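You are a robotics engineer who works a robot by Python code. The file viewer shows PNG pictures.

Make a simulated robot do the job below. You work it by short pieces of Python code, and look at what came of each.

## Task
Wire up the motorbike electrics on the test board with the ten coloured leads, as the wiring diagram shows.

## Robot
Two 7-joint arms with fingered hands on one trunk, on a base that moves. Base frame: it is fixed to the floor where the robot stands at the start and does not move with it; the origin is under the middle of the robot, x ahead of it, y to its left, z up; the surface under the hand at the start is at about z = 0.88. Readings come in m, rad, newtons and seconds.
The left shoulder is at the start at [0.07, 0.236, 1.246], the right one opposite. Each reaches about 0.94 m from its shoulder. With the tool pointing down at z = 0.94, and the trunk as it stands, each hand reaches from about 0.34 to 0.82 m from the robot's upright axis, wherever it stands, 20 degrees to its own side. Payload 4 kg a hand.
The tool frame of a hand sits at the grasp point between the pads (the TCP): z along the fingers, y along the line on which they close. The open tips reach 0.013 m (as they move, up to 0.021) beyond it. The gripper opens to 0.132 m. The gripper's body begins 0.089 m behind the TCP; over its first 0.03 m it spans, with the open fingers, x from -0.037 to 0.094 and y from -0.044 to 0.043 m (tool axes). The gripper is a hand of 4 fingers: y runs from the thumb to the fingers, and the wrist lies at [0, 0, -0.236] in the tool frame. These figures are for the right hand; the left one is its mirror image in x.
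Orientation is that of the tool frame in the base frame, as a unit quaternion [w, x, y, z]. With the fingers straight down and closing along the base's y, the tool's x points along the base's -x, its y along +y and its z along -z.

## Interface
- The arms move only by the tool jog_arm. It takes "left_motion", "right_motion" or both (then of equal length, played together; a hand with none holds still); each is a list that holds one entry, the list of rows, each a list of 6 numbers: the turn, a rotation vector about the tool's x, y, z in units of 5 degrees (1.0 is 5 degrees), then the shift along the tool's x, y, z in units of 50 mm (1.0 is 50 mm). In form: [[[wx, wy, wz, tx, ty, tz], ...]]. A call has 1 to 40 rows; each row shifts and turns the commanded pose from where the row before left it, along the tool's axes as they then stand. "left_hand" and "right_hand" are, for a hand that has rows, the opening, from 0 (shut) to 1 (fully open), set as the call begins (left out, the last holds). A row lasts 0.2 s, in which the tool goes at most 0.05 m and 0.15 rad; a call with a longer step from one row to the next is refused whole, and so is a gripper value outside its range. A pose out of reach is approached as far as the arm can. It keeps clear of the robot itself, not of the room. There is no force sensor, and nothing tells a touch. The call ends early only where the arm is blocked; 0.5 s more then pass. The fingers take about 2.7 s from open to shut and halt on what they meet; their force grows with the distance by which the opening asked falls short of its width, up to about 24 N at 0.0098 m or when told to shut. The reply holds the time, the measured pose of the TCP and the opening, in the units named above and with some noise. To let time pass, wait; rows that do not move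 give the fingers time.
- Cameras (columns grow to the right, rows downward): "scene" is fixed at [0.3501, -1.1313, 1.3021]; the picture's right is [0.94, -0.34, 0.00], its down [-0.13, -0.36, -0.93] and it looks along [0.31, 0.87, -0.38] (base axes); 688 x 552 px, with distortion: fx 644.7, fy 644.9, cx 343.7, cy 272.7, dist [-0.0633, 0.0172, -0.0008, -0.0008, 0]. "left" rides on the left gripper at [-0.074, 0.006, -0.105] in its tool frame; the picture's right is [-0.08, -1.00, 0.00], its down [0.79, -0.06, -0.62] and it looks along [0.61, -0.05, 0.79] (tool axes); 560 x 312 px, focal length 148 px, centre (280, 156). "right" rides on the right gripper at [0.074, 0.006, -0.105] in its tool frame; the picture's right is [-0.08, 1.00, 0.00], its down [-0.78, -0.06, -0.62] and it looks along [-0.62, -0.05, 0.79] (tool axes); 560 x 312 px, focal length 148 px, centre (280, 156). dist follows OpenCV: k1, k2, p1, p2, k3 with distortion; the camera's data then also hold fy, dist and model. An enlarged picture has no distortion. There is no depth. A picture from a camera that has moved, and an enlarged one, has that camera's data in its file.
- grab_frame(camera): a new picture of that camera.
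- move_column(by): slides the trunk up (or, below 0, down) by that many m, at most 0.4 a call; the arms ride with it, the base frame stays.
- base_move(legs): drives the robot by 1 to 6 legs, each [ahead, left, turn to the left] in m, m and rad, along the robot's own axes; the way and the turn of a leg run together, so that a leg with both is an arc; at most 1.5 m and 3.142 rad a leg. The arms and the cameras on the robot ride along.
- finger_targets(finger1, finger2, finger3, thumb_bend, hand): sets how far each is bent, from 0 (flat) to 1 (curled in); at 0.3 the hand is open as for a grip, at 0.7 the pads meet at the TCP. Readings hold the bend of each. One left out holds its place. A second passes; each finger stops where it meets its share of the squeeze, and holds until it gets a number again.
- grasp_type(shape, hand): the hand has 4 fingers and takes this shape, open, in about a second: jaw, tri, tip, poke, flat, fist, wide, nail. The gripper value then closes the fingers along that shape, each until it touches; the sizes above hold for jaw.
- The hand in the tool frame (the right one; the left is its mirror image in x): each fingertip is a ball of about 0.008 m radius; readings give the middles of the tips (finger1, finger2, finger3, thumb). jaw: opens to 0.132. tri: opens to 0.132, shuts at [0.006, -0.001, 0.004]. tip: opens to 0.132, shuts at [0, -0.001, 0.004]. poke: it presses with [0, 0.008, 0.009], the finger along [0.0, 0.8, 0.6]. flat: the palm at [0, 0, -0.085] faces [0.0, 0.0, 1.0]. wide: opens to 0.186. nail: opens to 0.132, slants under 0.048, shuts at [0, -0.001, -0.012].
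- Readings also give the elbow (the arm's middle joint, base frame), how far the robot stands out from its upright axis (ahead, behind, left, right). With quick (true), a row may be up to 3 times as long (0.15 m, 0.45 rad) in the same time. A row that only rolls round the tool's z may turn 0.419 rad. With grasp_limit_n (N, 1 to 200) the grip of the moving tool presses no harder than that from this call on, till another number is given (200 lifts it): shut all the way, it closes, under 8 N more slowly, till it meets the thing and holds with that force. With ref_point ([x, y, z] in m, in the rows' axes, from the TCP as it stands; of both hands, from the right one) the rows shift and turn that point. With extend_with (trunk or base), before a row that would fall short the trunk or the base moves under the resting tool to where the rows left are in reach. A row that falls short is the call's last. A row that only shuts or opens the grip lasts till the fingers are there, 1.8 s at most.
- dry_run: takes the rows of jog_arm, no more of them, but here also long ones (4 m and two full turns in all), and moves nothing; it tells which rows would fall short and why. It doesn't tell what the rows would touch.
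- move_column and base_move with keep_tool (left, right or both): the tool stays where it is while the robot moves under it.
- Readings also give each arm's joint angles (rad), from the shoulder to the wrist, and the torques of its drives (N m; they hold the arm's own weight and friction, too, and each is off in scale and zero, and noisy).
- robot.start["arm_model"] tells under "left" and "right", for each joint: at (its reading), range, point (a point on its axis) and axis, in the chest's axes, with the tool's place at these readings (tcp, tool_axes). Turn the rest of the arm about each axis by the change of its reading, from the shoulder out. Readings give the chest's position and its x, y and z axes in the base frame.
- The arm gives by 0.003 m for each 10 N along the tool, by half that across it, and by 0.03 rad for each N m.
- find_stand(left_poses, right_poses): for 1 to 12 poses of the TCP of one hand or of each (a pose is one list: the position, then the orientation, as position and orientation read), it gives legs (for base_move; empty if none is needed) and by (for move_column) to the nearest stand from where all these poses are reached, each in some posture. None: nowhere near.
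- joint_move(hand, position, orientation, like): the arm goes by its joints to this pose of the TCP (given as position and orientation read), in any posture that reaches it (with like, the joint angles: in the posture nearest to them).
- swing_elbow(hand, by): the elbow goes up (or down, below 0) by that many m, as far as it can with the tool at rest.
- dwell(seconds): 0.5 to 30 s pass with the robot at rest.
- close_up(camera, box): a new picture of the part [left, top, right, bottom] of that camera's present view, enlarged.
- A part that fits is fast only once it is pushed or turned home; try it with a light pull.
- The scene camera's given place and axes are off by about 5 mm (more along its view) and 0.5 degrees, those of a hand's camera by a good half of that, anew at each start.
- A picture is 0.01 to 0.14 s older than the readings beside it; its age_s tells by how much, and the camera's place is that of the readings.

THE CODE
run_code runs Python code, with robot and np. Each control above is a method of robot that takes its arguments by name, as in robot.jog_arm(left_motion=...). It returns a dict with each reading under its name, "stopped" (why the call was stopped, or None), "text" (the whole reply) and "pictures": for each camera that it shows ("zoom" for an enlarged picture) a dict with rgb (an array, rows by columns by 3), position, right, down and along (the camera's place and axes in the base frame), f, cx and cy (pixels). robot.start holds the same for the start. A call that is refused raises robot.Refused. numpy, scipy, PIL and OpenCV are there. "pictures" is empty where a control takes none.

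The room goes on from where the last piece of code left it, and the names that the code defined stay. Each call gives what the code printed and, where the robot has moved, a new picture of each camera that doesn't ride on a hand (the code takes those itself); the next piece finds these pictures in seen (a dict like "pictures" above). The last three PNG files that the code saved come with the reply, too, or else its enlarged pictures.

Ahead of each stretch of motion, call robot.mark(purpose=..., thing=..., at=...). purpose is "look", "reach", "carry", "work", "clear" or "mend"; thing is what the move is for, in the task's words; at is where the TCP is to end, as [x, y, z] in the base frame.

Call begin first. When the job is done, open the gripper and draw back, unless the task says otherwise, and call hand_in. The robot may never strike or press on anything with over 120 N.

Request:
begin()

```text
The code runs in /workdir/runs/start0.
time_s: 0.0
left_position: [0.5007, 0.2695, 1.2149]
left_orientation: [0.0, 0.0, 1.0, 0.0]
left_opening: 0.1317
left_shape: jaw
left_bend: [0.3, 0.3, 0.3, 0.3]
left_fingertips: [[-0.0232, 0.0744, 0.0048], [0.0005, 0.0736, 0.0054], [0.0228, 0.0743, 0.005], [0.0004, -0.0763, 0.0033]]
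left_joint angles: [2.653, 0.576, -2.328, 1.705, -1.463, 0.827, -2.314]
left_joint torques: [20.8, -3.87, 8.31, -6.06, 0.06, -0.11, 0.08]
left_elbow: [0.2312, 0.4072, 1.5028]
right_position: [0.5384, -0.1503, 1.125]
right_orientation: [-0.001, 0.0, 1.0, -0.001]
right_opening: 0.132
right_shape: jaw
right_bend: [0.3, 0.3, 0.3, 0.3]
right_fingertips: [[0.0231, 0.0733, 0.0049], [0.0002, 0.0741, 0.0053], [-0.0233, 0.074, 0.0052], [0.0006, -0.0749, 0.0041]]
right_joint angles: [2.238, 0.452, -1.962, 1.646, -1.461, 0.581, 1.108]
right_joint torques: [22.74, 0.25, 6.35, -7.24, -0.04, 0.07, -0.12]
right_elbow: [0.3349, -0.3612, 1.4387]
trunk travel left (down, up): [-0.725, 0.215]
robot x, y, heading: [0.0034, -0.0009, 0.007]
stands out: [0.6, 0.288, 0.49, 0.439]
chest position: [0.0042, 0.0005, 1.2444]
chest axes: [[1.0, 0.0, -0.0035], [0.0, 1.0, -0.0004], [0.0035, 0.0004, 1.0]]
at 0 s; pictures: scene
```

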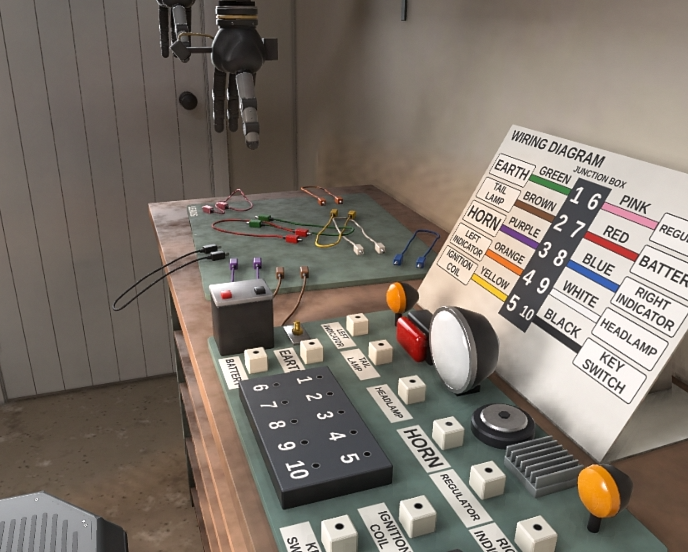

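```python
import numpy as np, cv2
from PIL import Image
print(robot.start.keys())
print({k:(v if k!='rgb' else v.shape) for k,v in robot.start['pictures']['scene'].items()})
print(robot.start['arm_model'])
def save(p,name,scale=1):
    im=Image.fromarray(p['rgb'])
    if scale!=1: im=im.resize((int(im.width*scale),int(im.height*scale)),Image.LANCZOS)
    im.save(name)
r=robot.grab_frame(camera='left'); pl=r['pictures']['left']; save(pl,'l.png',2)
print({k:(v if k!='rgb' else v.shape) for k,v in pl.items()})
r=robot.grab_frame(camera='right'); pr=r['pictures']['right']; save(pr,'r.png',2)
r=robot.close_up(camera='scene',box=[420,110,688,470]); save(r['pictures']['zoom'],'z.png')
print({k:(v if k!='rgb' else v.shape) for k,v in r['pictures']['zoom'].items()})
```

```text
dict_keys(['stopped', 'text', 'time_s', 'left_position', 'left_orientation', 'left_opening', 'left_shape', 'left_bend', 'left_fingertips', 'left_joint angles', 'left_joint torques', 'left_elbow', 'right_position', 'right_orientation', 'right_opening', 'right_shape', 'right_bend', 'right_fingertips', 'right_joint angles', 'right_joint torques', 'right_elbow', 'trunk travel left (down, up)', 'robot x, y, heading', 'stands out', 'chest position', 'chest axes', 'pictures', 'arm_model'])
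{'position': array([ 0.3501, -1.1313,  1.3021]), 'right': array([ 0.9405, -0.3399,  0.    ]), 'down': array([-0.129 , -0.357 , -0.9252]), 'along': array([ 0.3145,  0.8701, -0.3796]), 'f': 644.7, 'cx': 343.7, 'cy': 272.7, 'fy': 644.9, 'dist': array([-0.0633,  0.0172, -0.0008, -0.0008,  0.    ]), 'model': 'radial', 'age_s': 0.114, 'rgb': (552, 688, 3)}
{'left': {'at': [2.6536, 0.57648, -2.32757, 1.70536, -1.46206, 0.82764, -2.315], 'range': [[-1.15192, 2.96706], [-0.40143, 2.56563], [-2.56563, 2.56563], [0.03491, 2.51327], [-1.46608, 1.46608], [-2.00713, 2.00713], [-3.00197, 3.00197]], 'point': [[0.0656, 0.1618, 0.0006], [0.0656, 0.235, 0.0006], [0.1063, 0.2918, 0.0779], [0.2261, 0.4051, 0.2593], [0.4469, 0.2298, 0.2632], [0.4897, 0.269, 0.2103], [0.49, 0.269, 0.1553]], 'axis': [[0.0, -1.0, -0.0004], [-0.8849, -0.0002, 0.4658], [-0.3905, -0.5448, -0.7421], [0.4691, 0.5759, -0.6696], [-0.4933, -0.4581, -0.7395], [-0.6774, 0.7356, -0.0039], [-0.0061, -0.0004, 1.0]], 'slides': [False, False, False, False, False, False, False], 'tcp': [0.4912, 0.2691, -0.026], 'tool_axes': [[-1.0, 0.0001, -0.0061], [0.0001, 1.0, 0.0004], [0.0061, 0.0004, -1.0]]}, 'right': {'at': [2.23804, 0.45239, -1.96175, 1.64619, -1.46084, 0.58172, 1.10776], 'range': [[-1.15192, 2.96706], [-0.40143, 2.56563], [-2.56563, 2.56563], [0.03491, 2.51327], [-1.46608, 1.46608], [-2.00713, 2.00713], [-3.00197, 3.00197]], 'point': [[0.0656, -0.1627, 0.0005], [0.0656, -0.236, 0.0004], [0.139, -0.2815, 0.0587], [0.3277, -0.3618, 0.1931], [0.4908, -0.1319, 0.1856], [0.5298, -0.1512, 0.1202], [0.5301, -0.1512, 0.0652]], 'axis': [[0.0, -1.0, -0.0004], [0.6216, 0.0003, -0.7833], [0.7045, -0.4373, 0.5589], [-0.4443, 0.3424, 0.8279], [0.7442, -0.3734, 0.5538], [0.4471, 0.8945, 0.0024], [0.0058, -0.0002, -1.0]], 'slides': [False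, False, False, False, False, False, False], 'tcp': [0.5312, -0.1513, -0.1161], 'tool_axes': [[-1.0, 0.0005, -0.0058], [0.0005, 1.0, -0.0002], [0.0058, -0.0002, -1.0]]}}
{'position': array([0.5749, 0.2757, 1.3203]), 'right': array([ 0.0773, -0.997 ,  0.    ]), 'down': array([-0.7849, -0.0608,  0.6166]), 'along': array([-0.6148, -0.0476, -0.7873]), 'f': 147.8, 'cx': 280.0, 'cy': 156.0, 'age_s': 0.098, 'rgb': (312, 560, 3)}
{'position': array([ 0.3501, -1.1313,  1.3021]), 'right': array([ 0.9405, -0.3399,  0.    ]), 'down': array([-0.129 , -0.357 , -0.9252]), 'along': array([ 0.3145,  0.8701, -0.3796]), 'f': 959.3, 'cx': 149.1, 'cy': 246.8, 'age_s': 0.114, 'rgb': (548, 688, 3)}
at 0 s; pictures: l.png, r.png, z.png
```

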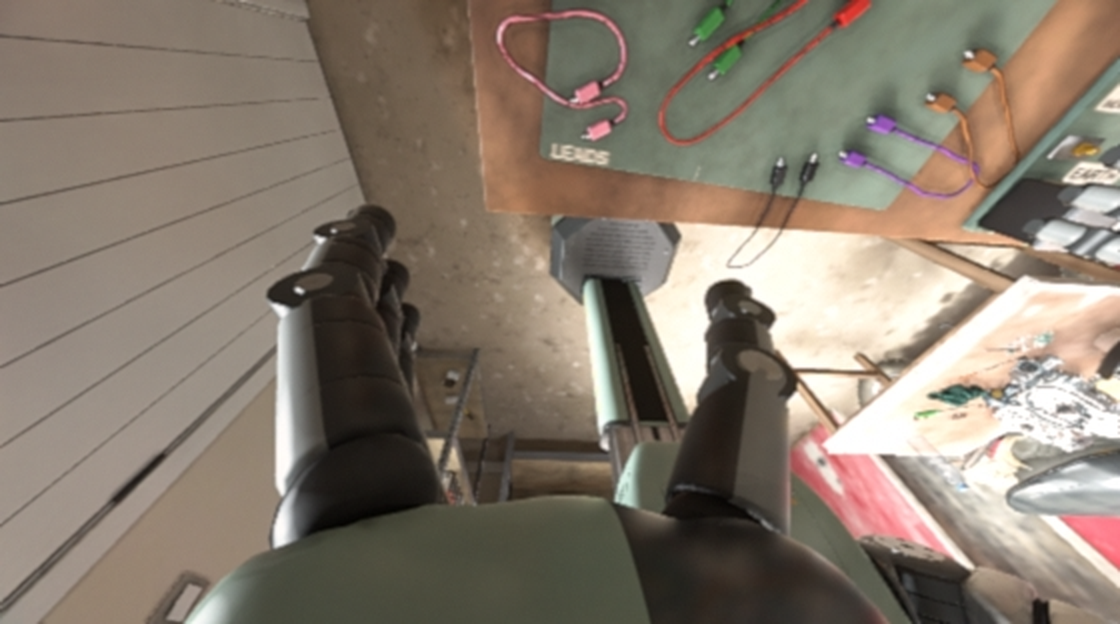

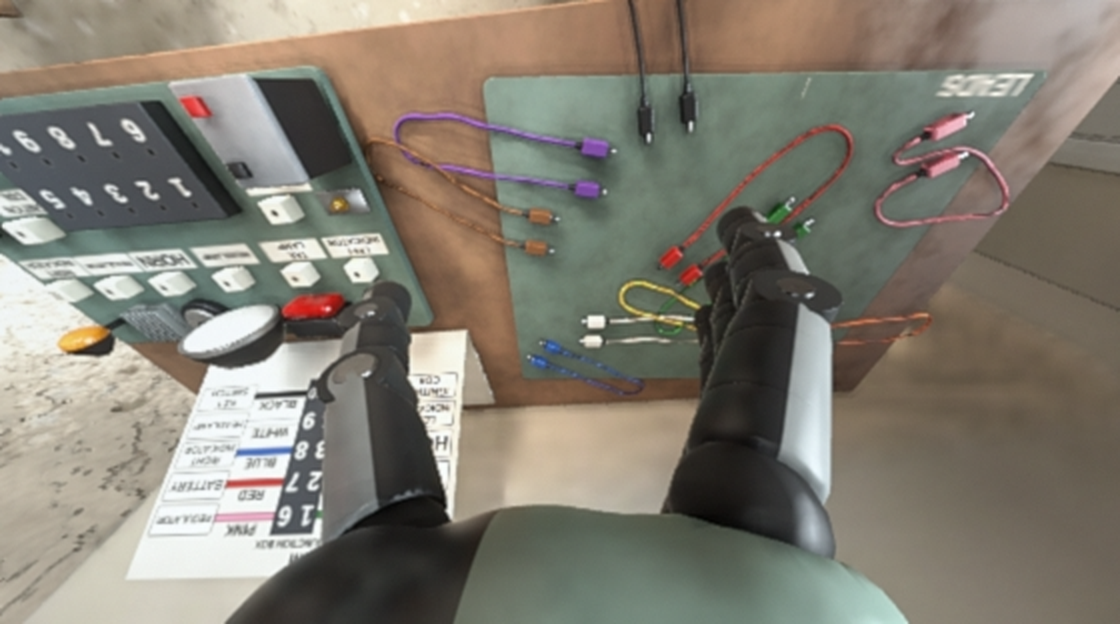

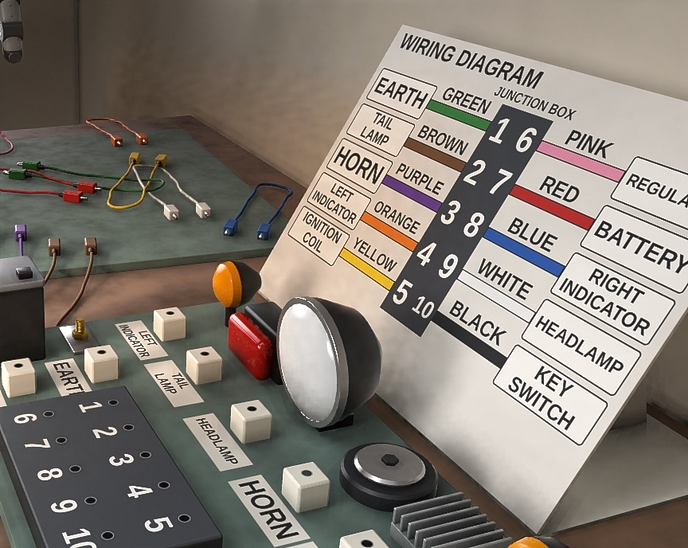

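```python
Z={}
def zoom(cam,box,name):
    r=robot.close_up(camera=cam,box=box); p=r['pictures']['zoom']; save(p,name+'.png'); Z[name]=p; return p
zoom('scene',[180,170,320,290],'a')
zoom('scene',[290,170,450,290],'b')
zoom('scene',[200,290,440,520],'c')
```

```text
at 0 s; pictures: a.png, b.png, c.png
```

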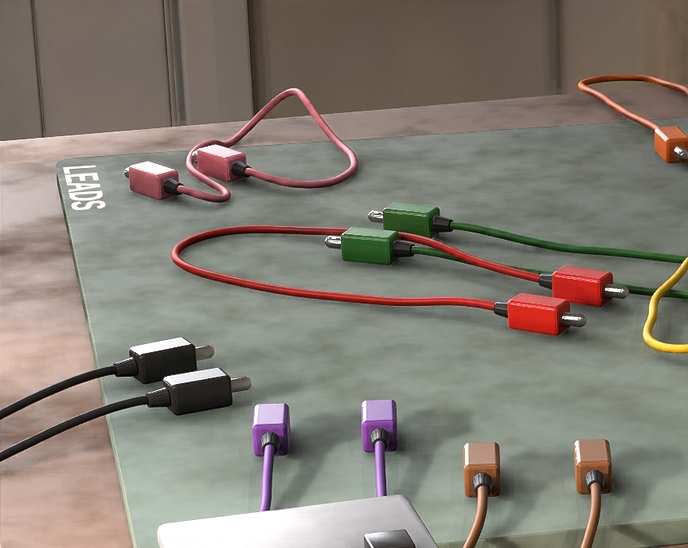

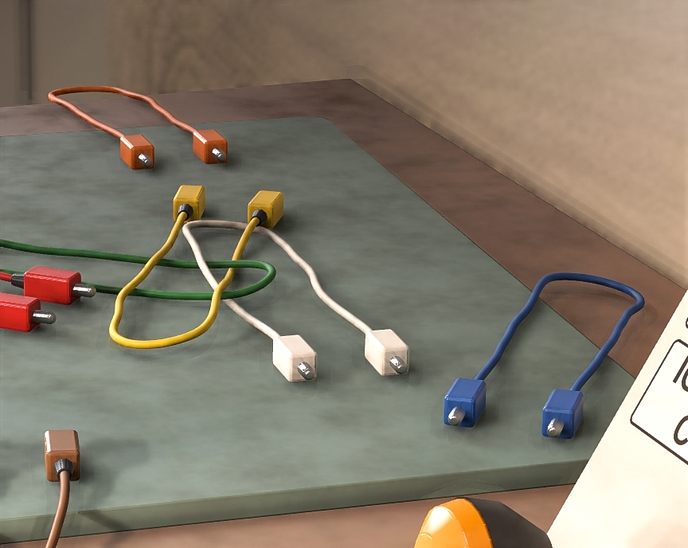

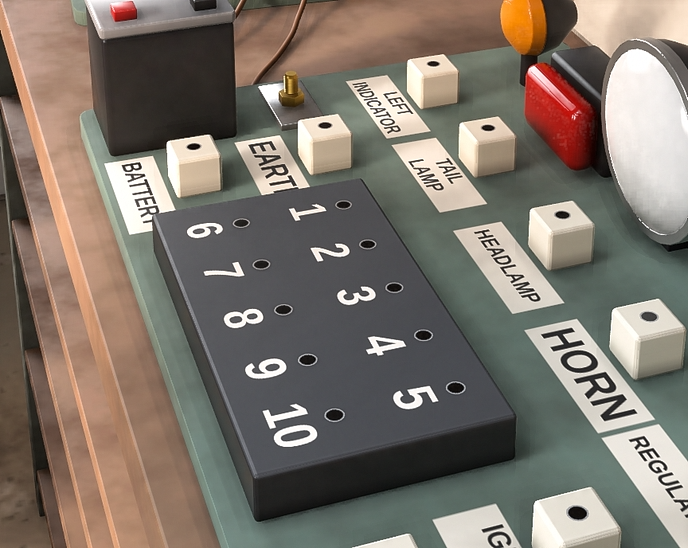

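```python
zoom('right',[0,20,190,190],'ra')
zoom('right',[170,20,380,200],'rb')
zoom('right',[330,20,540,200],'rc')
for n in ['ra','a']: print({k:(v if k!='rgb' else v.shape) for k,v in Z[n].items()})
```

```text
{'position': array([ 0.4647, -0.1441,  1.2315]), 'right': array([ 0.0781,  0.997 , -0.0018]), 'down': array([ 0.7857, -0.0604,  0.6156]), 'along': array([ 0.6137, -0.0495, -0.7881]), 'f': 271.2, 'cx': 513.9, 'cy': 249.6, 'age_s': 0.112, 'rgb': (312, 560, 3)}
{'position': array([ 0.3501, -1.1313,  1.3021]), 'right': array([ 0.9405, -0.3399,  0.    ]), 'down': array([-0.129 , -0.357 , -0.9252]), 'along': array([ 0.3145,  0.8701, -0.3796]), 'f': 2930.5, 'cx': 771.6, 'cy': 468.5, 'age_s': 0.114, 'rgb': (548, 688, 3)}
at 0 s; pictures: ra.png, rb.png, rc.png
```

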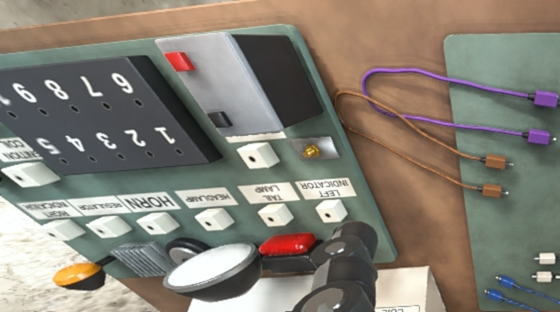

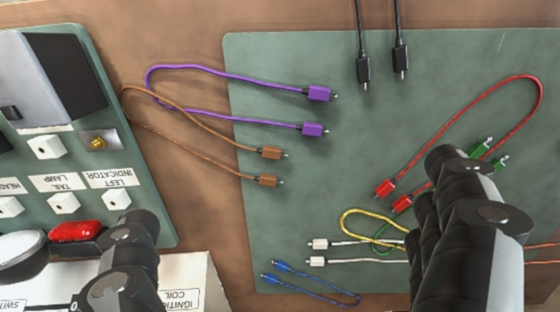

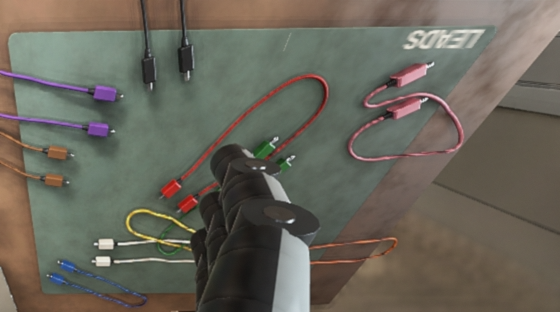

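```python
import pickle, time
from scipy.spatial.transform import Rotation as Rot
from scipy.optimize import least_squares
def ray(p,u,v):
    fy=p.get('fy',p['f'])
    x=(u-p['cx'])/p['f']; y=(v-p['cy'])/fy
    if 'dist' in p and p['dist'] is not None:
        K=np.array([[p['f'],0,p['cx']],[0,fy,p['cy']],[0,0,1]])
        x,y=cv2.undistortPoints(np.array([[[u,v]]],float),K,np.array(p['dist'],float))[0,0]
    d=x*np.array(p['right'])+y*np.array(p['down'])+np.array(p['along'])
    return np.array(p['position'],float),d/np.linalg.norm(d)
def onz(p,u,v,z):
    o,d=ray(p,u,v); return o+d*(z-o[2])/d[2]
def proj(p,X):
    X=np.atleast_2d(X)-np.array(p['position'])
    zc=X@np.array(p['along']); x=X@np.array(p['right'])/zc; y=X@np.array(p['down'])/zc
    if 'dist' in p and p['dist'] is not None:
        k1,k2,p1,p2,k3=p['dist']; r2=x*x+y*y; k=1+k1*r2+k2*r2**2+k3*r2**3
        x,y=x*k+2*p1*x*y+p2*(r2+2*x*x), y*k+p1*(r2+2*y*y)+2*p2*x*y
    return np.stack([x*p['f']+p['cx'],y*p.get('fy',p['f'])+p['cy']],-1)
def tri(obs):
    A=np.zeros((3,3));b=np.zeros(3)
    R=[ray(*o) for o in obs]
    for o,d in R:
        M=np.eye(3)-np.outer(d,d);A+=M;b+=M@o
    X=np.linalg.solve(A,b)
    return X,[np.linalg.norm((np.eye(3)-np.outer(d,d))@(X-o)) for o,d in R]
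np.set_printoptions(precision=4,suppress=True,linewidth=150)
zoom('scene',[230,340,400,500],'j')
zoom('scene',[280,440,480,552],'k')
zoom('scene',[420,400,620,552],'m')
```

```text
at 0 s; pictures: j.png, k.png, m.png
```

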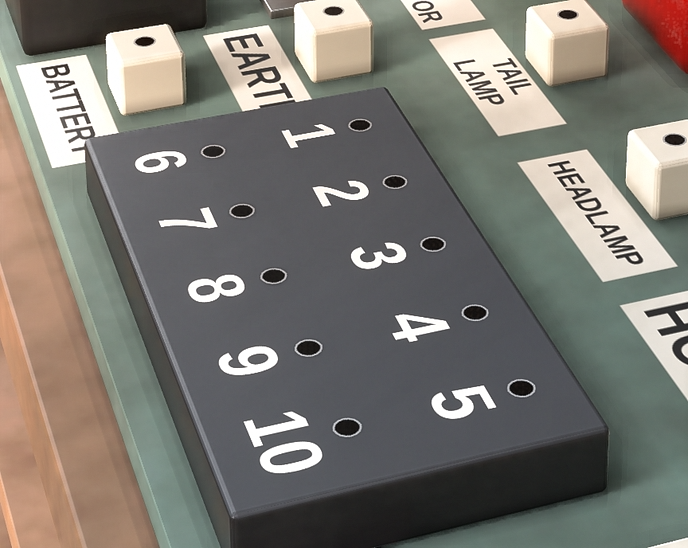

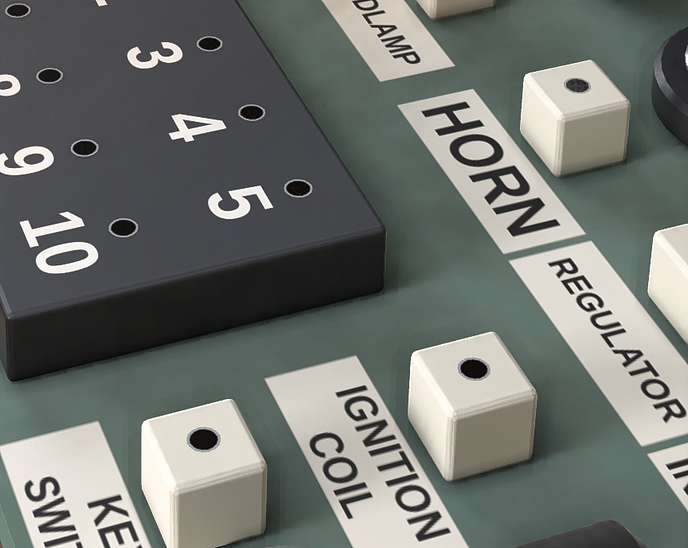

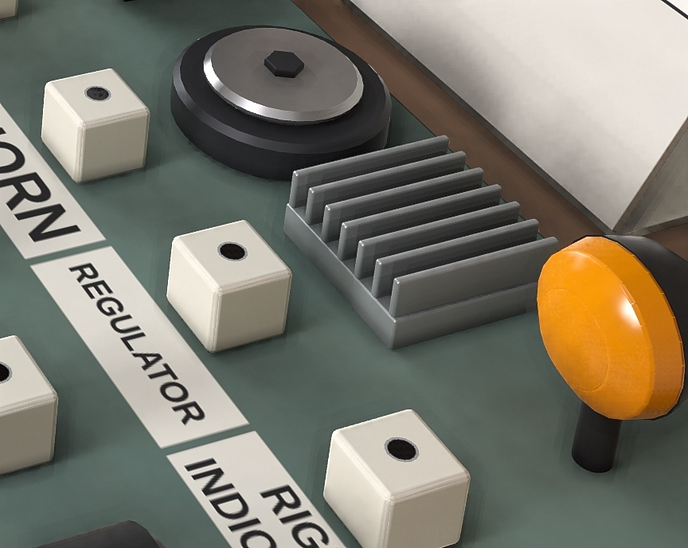

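```python
zoom('scene',[420,405,480,455],'h1')
zoom('scene',[380,360,440,410],'h2')
zoom('right',[40,110,130,165],'h3')
```

```text
at 0 s; pictures: h1.png, h2.png, h3.png
```

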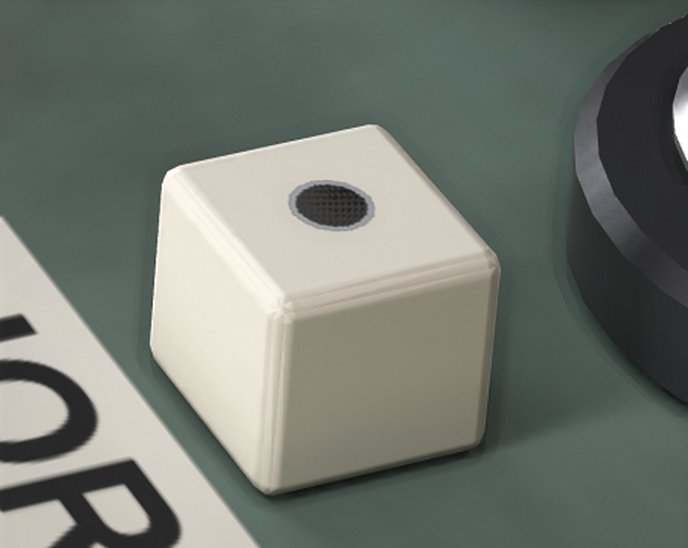

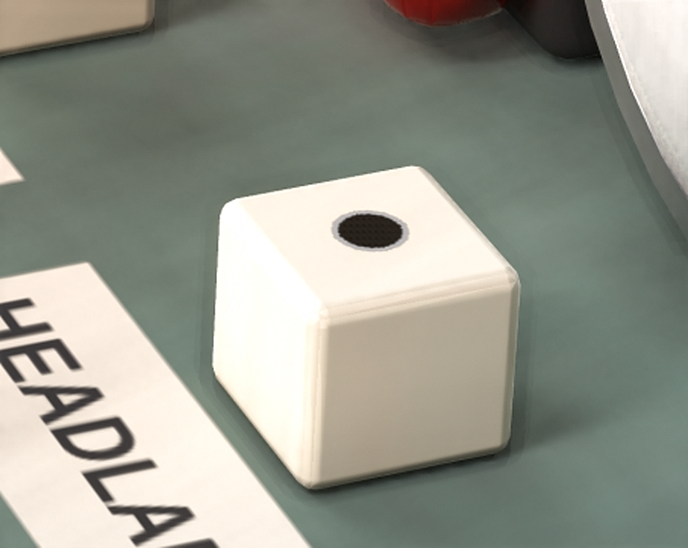

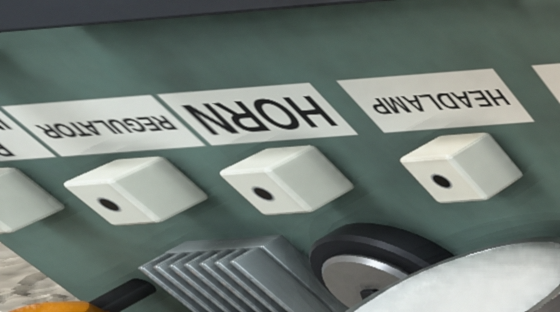

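```python
sc=robot.start['pictures']['scene']
def native(p,u,v,full):  # pixel in zoom -> pixel in full view
    o,d=ray(p,u,v); return proj(full,o+d)[0]
guess={'1':('j',359,125),'2':('j',395,182),'3':('j',433,244),'4':('j',475,313),'5':('j',521,388),
'6':('j',212,152),'7':('j',242,211),'8':('j',273,276),'9':('j',308,348),'10':('j',347,428),
'BAT':('j',144,41),'EARTH':('j',333,11),'TAIL':('j',568,14),'HEAD':('j',674,140),'LIND':('c',434,63),
'HORN':('k',577,86),'COIL':('k',474,369),'KEY':('k',204,439),'REG':('m',232,251),'RIND':('m',402,449)}
def darkblob(img,u,v,rad,ratio=0.6):
    g=img.astype(float).mean(2)
    u0,v0=int(max(0,u-rad)),int(max(0,v-rad))
    sub=g[v0:int(v+rad),u0:int(u+rad)]
    sub=cv2.GaussianBlur(sub,(0,0),1.0)
    cu,cv_=int(u-u0),int(v-v0)
    c=np.median(sub[cv_-2:cv_+3,cu-2:cu+3]); 
    hi=np.percentile(sub,97)
    m=(sub<c+0.35*(hi-c)).astype(np.uint8)
    n,lab=cv2.connectedComponents(m,connectivity=4)
    mm=lab==lab[cv_,cu]
    ys,xs=np.nonzero(mm)
    return xs.mean()+u0,ys.mean()+v0,mm.sum(),xs.max()-xs.min()+1
def czoom(cam,uv,w,full):
    H,W=full['rgb'].shape[:2]; h=w*H/W
    l=min(max(uv[0]-w/2,0),W-w); t=min(max(uv[1]-h/2,0),H-h)
    return robot.close_up(camera=cam,box=[float(l),float(t),float(l+w),float(t+h)])['pictures']['zoom']
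SO={}
tiles=[]
for k,(n,u,v) in guess.items():
    uv=native(Z[n],u,v,sc)
    p=czoom('scene',uv,114,sc)
    o,d=ray(Z[n],u,v); q=proj(p,o+d)[0]
    b=darkblob(p['rgb'],q[0],q[1],40)
    SO[k]=[(dict((a,b_) for a,b_ in p.items() if a!='rgb'),b[0],b[1])]
    print(k,uv,q,np.round(b,1),p['f'],onz(p,b[0],b[1],0.915))
    t=cv2.getRectSubPix(p['rgb'],(100,100),(b[0],b[1])); cv2.circle(t,(50,50),1,(255,0,0),-1); tiles.append(t)
Image.fromarray(np.vstack([np.hstack(tiles[i*5:i*5+5]) for i in range(4)])).save('t.png')
```

```text
1 [319.309  376.9623] [344.1648 272.8529] [345.2 272.5 428.   33. ] 3831.0 [ 0.5389 -0.528   0.915 ]
2 [329.9495 393.7345] [344.4692 272.7648] [343.5 271.8 490.   34. ] 3827.5 [ 0.5389 -0.5646  0.915 ]
3 [341.1669 411.9364] [343.5971 272.5564] [343.  272.4 577.   37. ] 3817.0 [ 0.5388 -0.6013  0.915 ]
4 [353.5422 432.1343] [343.6008 272.3903] [342.8 271.2 671.   39. ] 3803.3 [ 0.5387 -0.6378  0.915 ]
5 [367.0619 454.0075] [342.7605 272.0579] [342.9 271.6 783.   41. ] 3793.0 [ 0.5387 -0.6744  0.915 ]
6 [275.9221 384.8477] [345.2835 272.4145] [346.7 270.7 457.   34. ] 3820.5 [ 0.4885 -0.5271  0.915 ]
7 [284.8066 402.1996] [345.035  272.3138] [344.3 271.8 536.   36. ] 3817.0 [ 0.4884 -0.5639  0.915 ]
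8 [293.9846 421.2733] [344.7673 272.3566] [345.2 271.8 622.   38. ] 3806.7 [ 0.4884 -0.6005  0.915 ]
9 [304.3351 442.3421] [344.8795 272.187 ] [345.2 271.4 734.   40. ] 3796.4 [ 0.4883 -0.6372  0.915 ]
10 [315.849  465.6677] [344.7578 272.0504] [344.6 270.5 860.   42. ] 3782.8 [ 0.4883 -0.6738  0.915 ]
BAT [255.7964 352.1185] [345.2531 272.5811] [345.8 272.8 396.   33. ] 3831.0 [ 0.4835 -0.4475  0.915 ]
EARTH [311.6034 343.3416] [344.3315 273.1367] [344.5 272.3 375.   32. ] 3844.9 [ 0.5542 -0.4487  0.915 ]
TAIL [381.0902 344.2116] [343.0195 272.9395] [342.1 273.1 375.   31. ] 3844.9 [ 0.6346 -0.4807  0.915 ]
HEAD [412.3021 381.2812] [342.4586 272.6734] [343.1 271.4 505.   35. ] 3820.5 [ 0.6344 -0.5721  0.915 ]
LIND [358.1025 316.7891] [343.588  273.2248] [341.  274.8 298.   29. ] 3855.5 [ 0.6348 -0.3993  0.915 ]
HORN [448.8982 423.9936] [341.8374 271.8363] [342.  270.3 699.   39. ] 3786.2 [ 0.6342 -0.6583  0.915 ]
COIL [418.3642 506.0366] [341.6711 271.5833] [ 341.3  270.9 1152.    46. ] 3729.2 [ 0.5537 -0.7537  0.915 ]
KEY [339.5039 526.359 ] [343.804  392.4644] [ 342.7  392.5 1328.    48. ] 3752.5 [ 0.4831 -0.753   0.915 ]
REG [488.4905 469.9637] [341.2206 271.6696] [341.1 272.2 914.   43. ] 3732.6 [ 0.6339 -0.7343  0.915 ]
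RIND [537.7111 527.1355] [342.8983 394.3381] [ 341.7  394.6 1279.    49. ] 3677.2 [ 0.6338 -0.8102  0.915 ]
at 0 s; pictures: t.png
```

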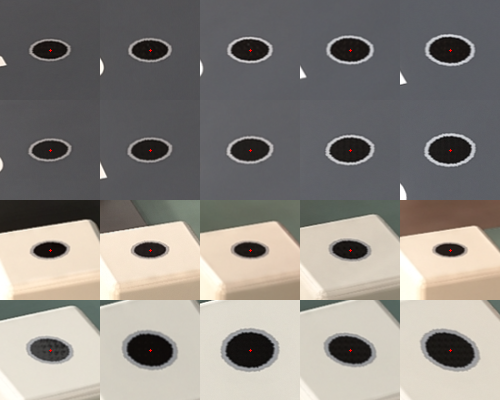

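```python
def meta(p): return {a:b for a,b in p.items() if a!='rgb'}
tiles=[]
RO={}
for k in guess:
    X=onz(SO[k][0][0],SO[k][0][1],SO[k][0][2],0.915)
    uv=proj(pr,X)[0]
    if not(0<uv[0]<560): print(k,'out'); continue
    p=czoom('right',uv,93,pr); q=proj(p,X)[0]
    RO[k]=p
    t=cv2.getRectSubPix(p['rgb'],(200,200),(float(q[0]),float(q[1]))); cv2.circle(t,(100,100),1,(255,0,0),-1); cv2.putText(t,k,(2,15),0,0.5,(255,255,0)); tiles.append(t)
while len(tiles)%5: tiles.append(np.zeros_like(tiles[0]))
Image.fromarray(np.vstack([np.hstack(tiles[i*5:i*5+5]) for i in range(len(tiles)//5)])).save('t.png')
```

```text
KEY out
at 0 s; pictures: t.png
```

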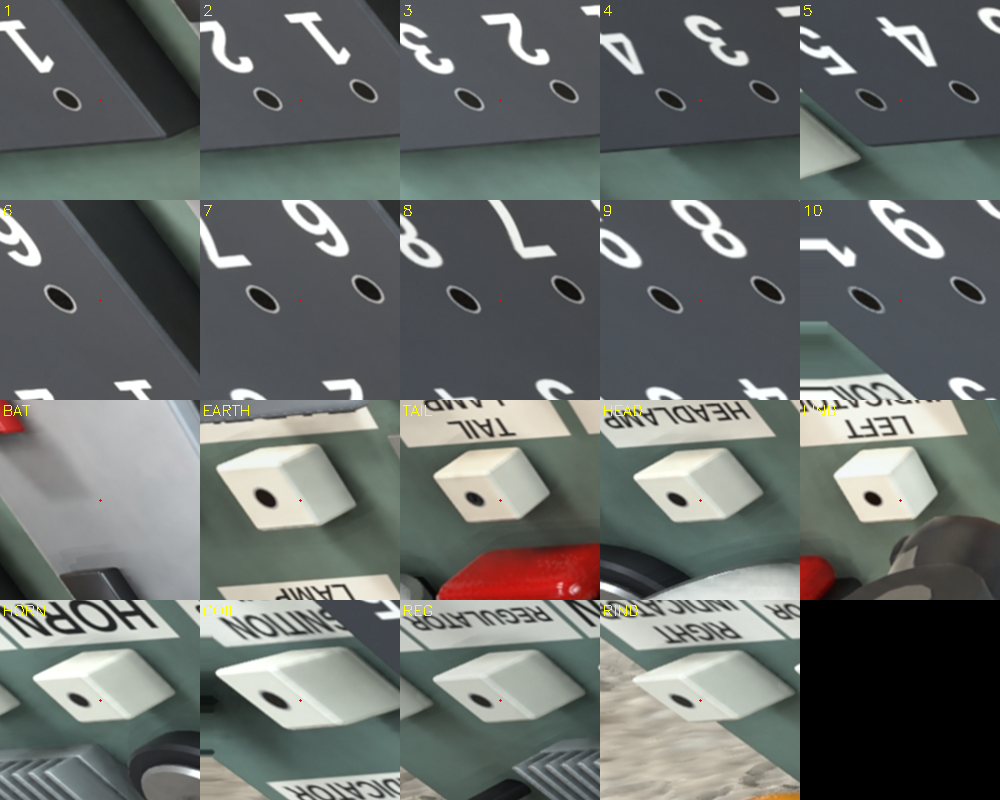

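```python
off={'1':(-33,-1),'2':(-32,-1),'3':(-31,-1),'4':(-30,-1),'5':(-29,0),'6':(-40,-2),'7':(-37,-1),'8':(-36,-1),'9':(-35,-1),'10':(-34,-1),'EARTH':(-35,-2),'TAIL':(-26,-1),'HEAD':(-23,-1),'LIND':(-27,-2),'HORN':(-21,0),'COIL':(-25,0),'REG':(-19,1),'RIND':(-18,1)}
S3={}
for k,(du,dv) in off.items():
    p=RO[k]; X=onz(SO[k][0][0],SO[k][0][1],SO[k][0][2],0.915); q=proj(p,X)[0]+[du,dv]
    b=darkblob(p['rgb'],q[0],q[1],22)
    SO[k]=SO[k][:1]+[(meta(p),b[0],b[1])]
    X,e=tri(SO[k]); S3[k]=X; print(k,np.round(np.array(b[:2])-q,1),b[2],X,np.round(e,4))
```

```text
1 [0.3 0.3] 196 [ 0.5369 -0.5343  0.919 ] [0. 0.]
2 [-0.   0.1] 195 [ 0.5369 -0.5703  0.9189] [0.0001 0.0001]
3 [0.5 0.4] 189 [ 0.5369 -0.6064  0.9187] [0. 0.]
4 [0.7 0.7] 181 [ 0.537  -0.6424  0.9186] [0. 0.]
5 [ 0.1 -0.3] 167 [ 0.537  -0.6786  0.9186] [0. 0.]
6 [0.3 1. ] 285 [ 0.487  -0.534   0.9194] [0. 0.]
7 [-0.1  0.4] 279 [ 0.487  -0.57    0.9191] [0.0001 0.0001]
8 [-0.2  0.7] 270 [ 0.487 -0.606  0.919] [0.0001 0.0001]
9 [0.2 0.6] 261 [ 0.487  -0.6421  0.9189] [0.0001 0.0001]
10 [0.5 1. ] 240 [ 0.4871 -0.6782  0.9188] [0.0001 0.0001]
EARTH [0.6 0.2] 238 [ 0.5517 -0.4564  0.9193] [0.0002 0.0002]
TAIL [0.9 0.1] 149 [ 0.6317 -0.4869  0.9186] [0.0002 0.0002]
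HEAD [0.3 0.6] 147 [ 0.6318 -0.577   0.9183] [0.0001 0.0001]
LIND [0.1 0.8] 149 [ 0.6316 -0.407   0.9189] [0.0003 0.0003]
HORN [0.  0.1] 144 [ 0.6319 -0.6621  0.9181] [0. 0.]
COIL [-0.2  0.3] 210 [ 0.5521 -0.7569  0.9183] [0.0001 0.0001]
REG [-0.2 -0.2] 137 [ 0.6319 -0.7373  0.9179] [0.0001 0.0001]
RIND [0.2 0.2] 133 [ 0.6321 -0.8124  0.9178] [0.0002 0.0002]
at 0 s; pictures: none, as the robot has not moved
```

```python
def ortho(cam,full,x0,x1,y0,y1,z,res,w=140):
    # picture: up = +x, right = -y
    xs=np.arange(x1,x0,-res); ys=np.arange(y1,y0,-res)
    XX,YY=np.meshgrid(xs,ys,indexing='ij'); P=np.stack([XX,YY,np.full_like(XX,z)],-1).reshape(-1,3)
    uv=proj(full,P); H,W=full['rgb'].shape[:2]; h=w*H/W
    front=(P-full['position'])@full['along']>0.02
    ok=front&(uv[:,0]>=0)&(uv[:,0]<W)&(uv[:,1]>=0)&(uv[:,1]<H)
    out=np.zeros((len(P),3),np.uint8)
    sw,sh=w*0.9,h*0.9
    key=np.floor(uv[:,0]/sw).astype(int)*1000+np.floor(uv[:,1]/sh).astype(int)
    for kk in np.unique(key[ok]):
        i,j=divmod(kk,1000); p=czoom(cam,((i+.5)*sw,(j+.5)*sh),w,full)
        m=ok&(key==kk); q=proj(p,P[m]).astype(np.float32)
        from scipy.ndimage import map_coordinates
        for c in range(3): out[m,c]=map_coordinates(p['rgb'][...,c],[q[:,1],q[:,0]],order=1,mode='nearest')
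    return out.reshape(len(xs),len(ys),3)
def grid(im,x1,y1,res,step=0.05):
    im=im.copy()
    for x in np.arange(np.floor(x1/step)*step,x1-im.shape[0]*res,-step):
        r_=int(round((x1-x)/res)); cv2.line(im,(0,r_),(12,r_),(255,255,0)); cv2.putText(im,'%.2f'%x,(14,r_+4),0,0.4,(255,255,0))
        for y in np.arange(np.floor(y1/step)*step,y1-im.shape[1]*res,-step):
            c_=int(round((y1-y)/res)); cv2.drawMarker(im,(c_,r_),(255,255,0),0,5)
    for y in np.arange(np.floor(y1/step)*step,y1-im.shape[1]*res,-step):
        c_=int(round((y1-y)/res)); cv2.putText(im,'%.2f'%y,(c_-15,12),0,0.4,(255,255,0))
    return im
for cam,full in (('right',pr),('left',pl),('scene',sc)):
    o=ortho(cam,full,0.3,0.95,-0.4,0.45,0.895,0.0007)
    Image.fromarray(grid(o,0.95,0.45,0.0007)).save('o_%s.png'%cam)
```

```text
at 0 s; pictures: o_right.png, o_left.png, o_scene.png
```

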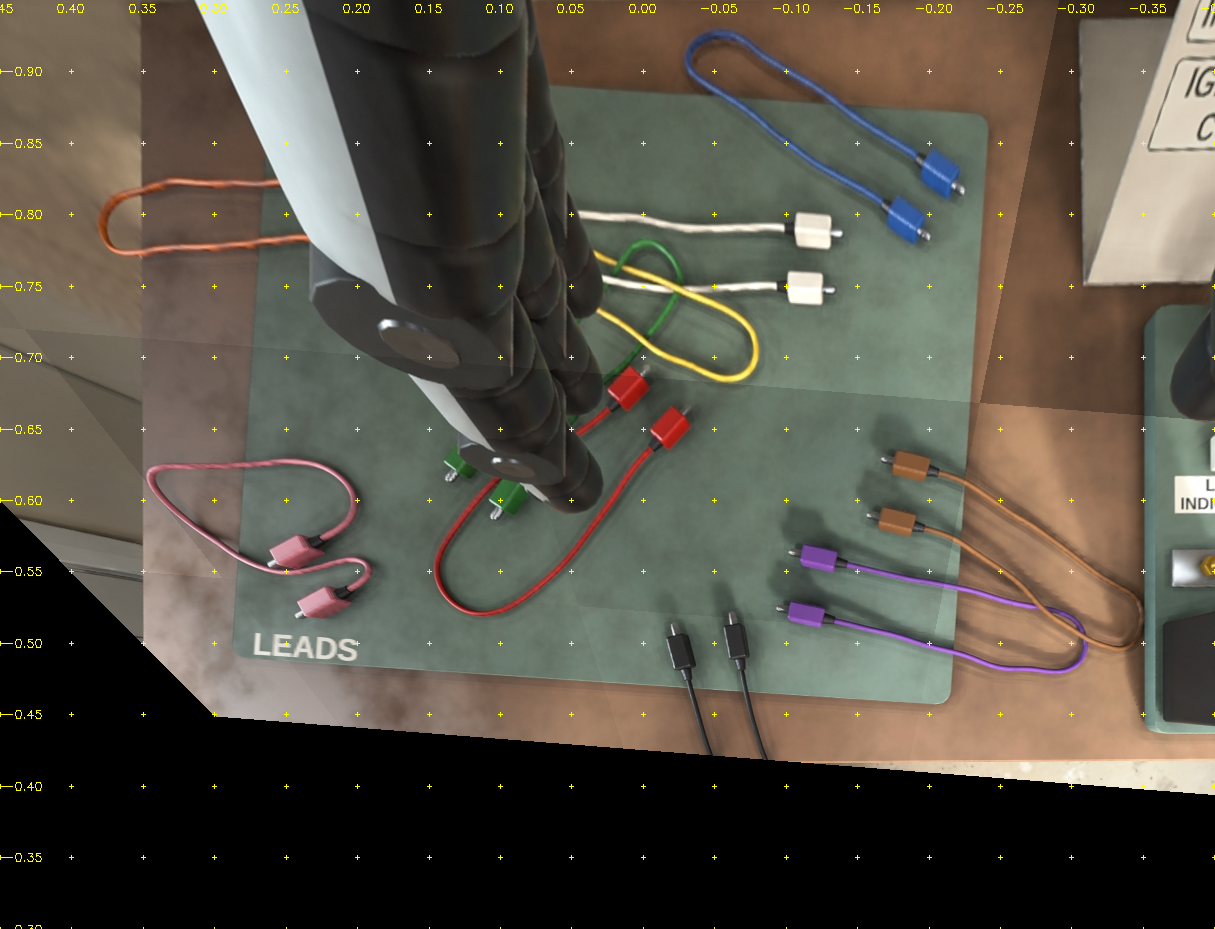

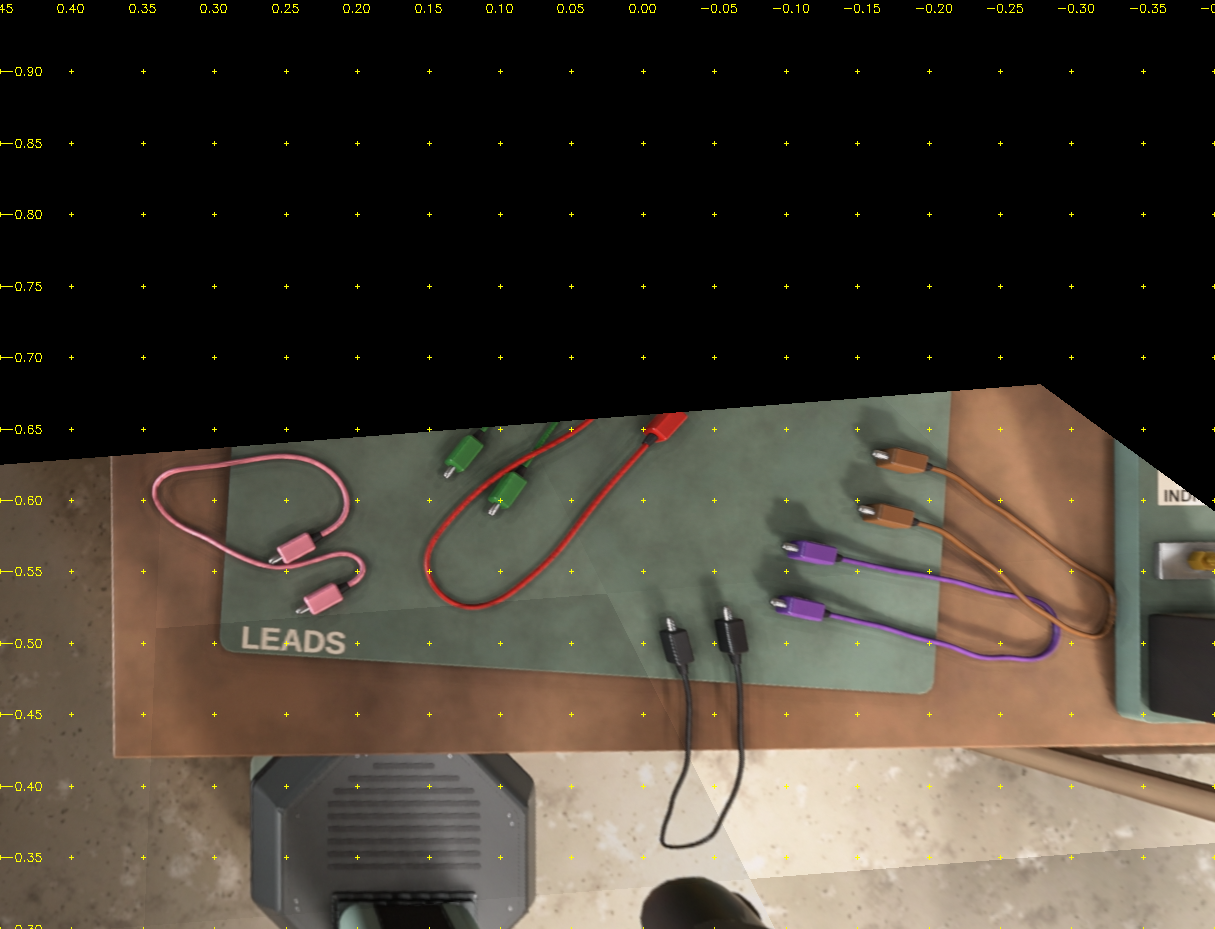

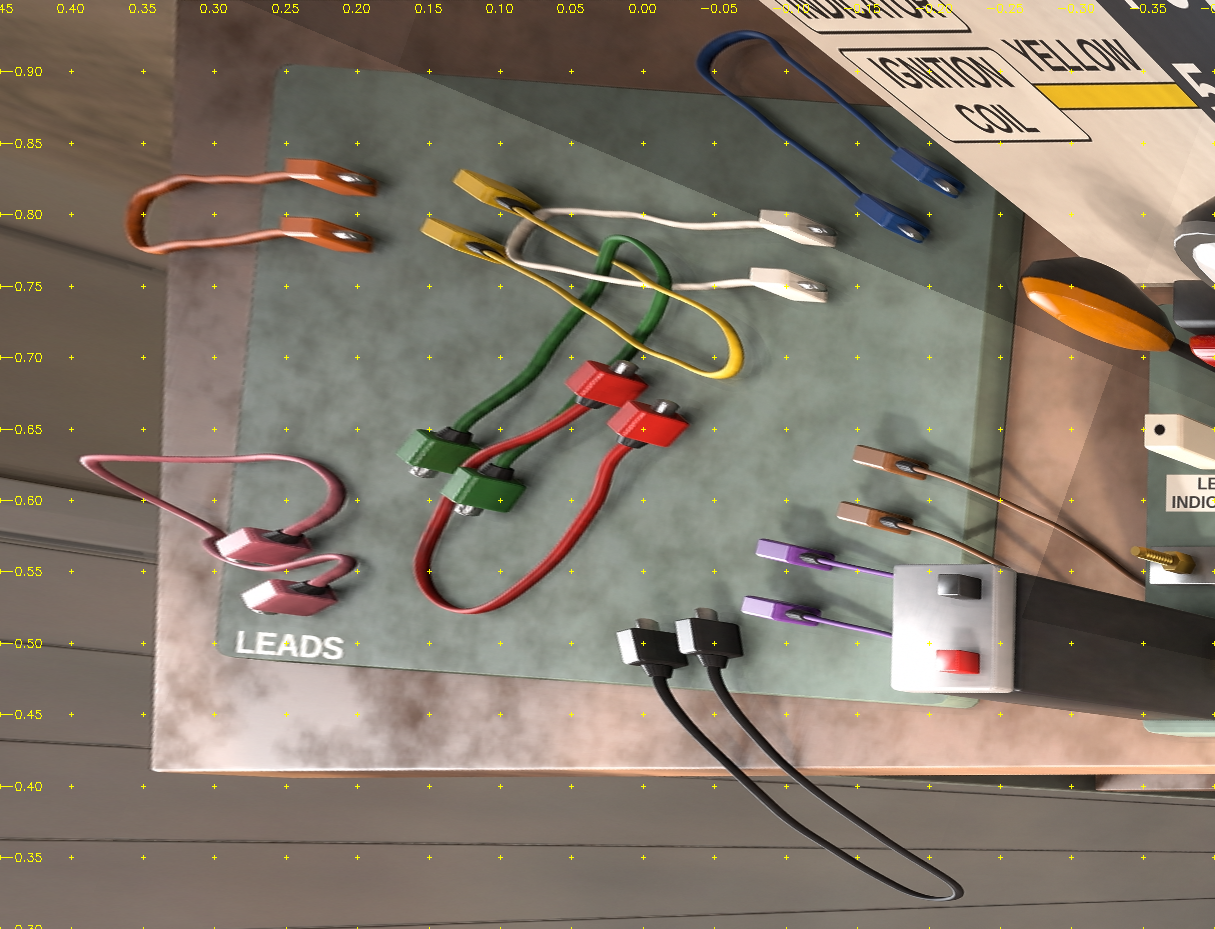

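```python
zoom('scene',[130,0,320,152],'hand')
zoom('scene',[290,200,370,264],'x1')
zoom('left',[420,40,560,160],'lh')
```

```text
at 0 s; pictures: hand.png, x1.png, lh.png
```

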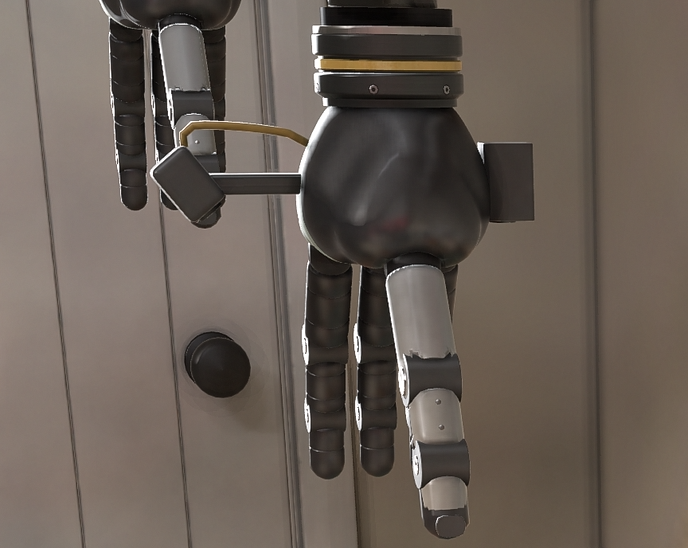

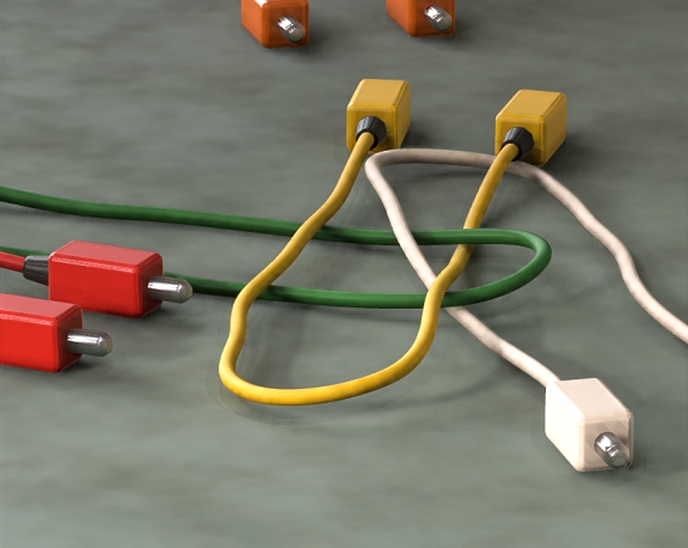

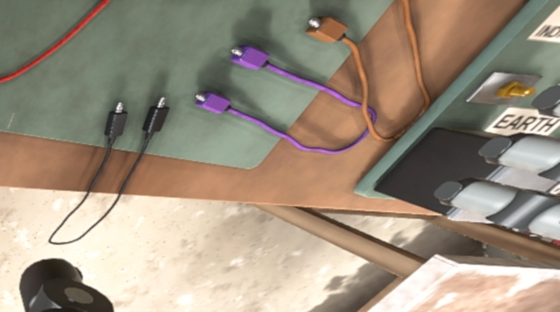

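```python
o=ortho('left',pl,-1.0,0.6,-1.8,0.6,0.0,0.002,w=200)
Image.fromarray(grid(o,0.6,0.6,0.002,0.2)).save('floor.png')
zoom('left',[330,100,560,312],'lf')
o=ortho('scene',sc,0.38,0.85,-0.92,-0.3,0.896,0.0006)
Image.fromarray(grid(o,0.85,-0.3,0.0006)).save('board.png')
```

```text
at 0 s; pictures: floor.png, lf.png, board.png
```

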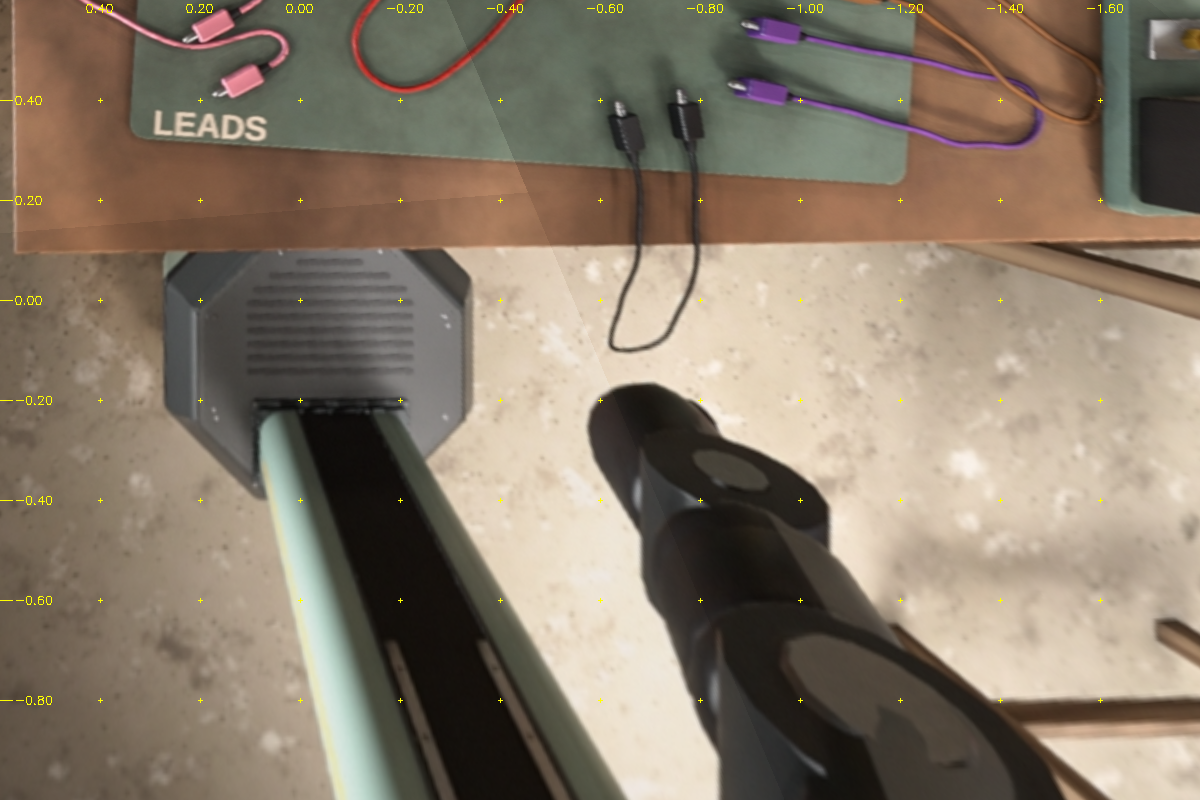

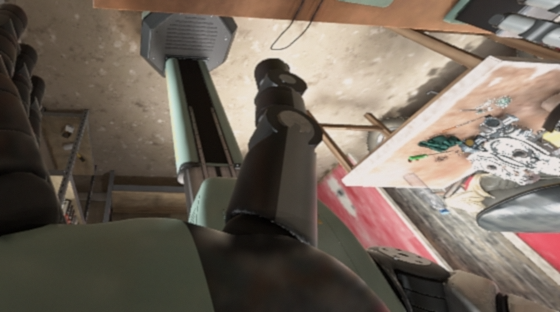

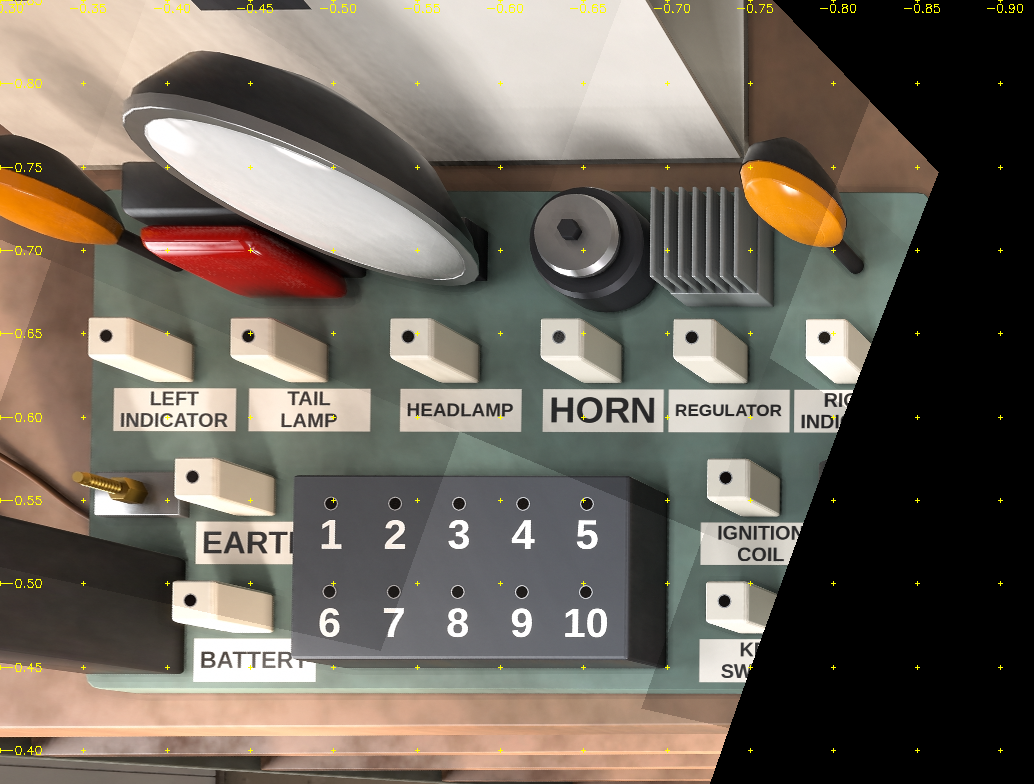

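```python
for z in (0.7,0.8,0.9): print(z,onz(pl,510,140,z),onz(pl,414,225,z),onz(pl,560,143,z))
for uv in [(432,182),(428,178),(385,165),(380,172)]: print(onz(pl,*uv,0))
zoom('left',[370,110,560,250],'lf')
zoom('scene',[380,270,540,400],'lamp')
zoom('right',[70,25,190,110],'bat')
```

```text
0.7 [ 0.2774 -0.8809  0.7   ] [-0.5567 -0.9413  0.7   ] [ 0.2806 -1.1477  0.7   ]
0.8 [ 0.3254 -0.6945  0.8   ] [-0.3743 -0.7451  0.8   ] [ 0.328  -0.9182  0.8   ]
0.9 [ 0.3734 -0.508   0.9   ] [-0.1919 -0.5489  0.9   ] [ 0.3755 -0.6887  0.9   ]
[-0.7348 -1.8319  0.    ]
[-0.667 -1.727  0.   ]
[-0.4952 -1.0619  0.    ]
[-0.6115 -1.0596  0.    ]
at 0 s; pictures: lf.png, lamp.png, bat.png
```

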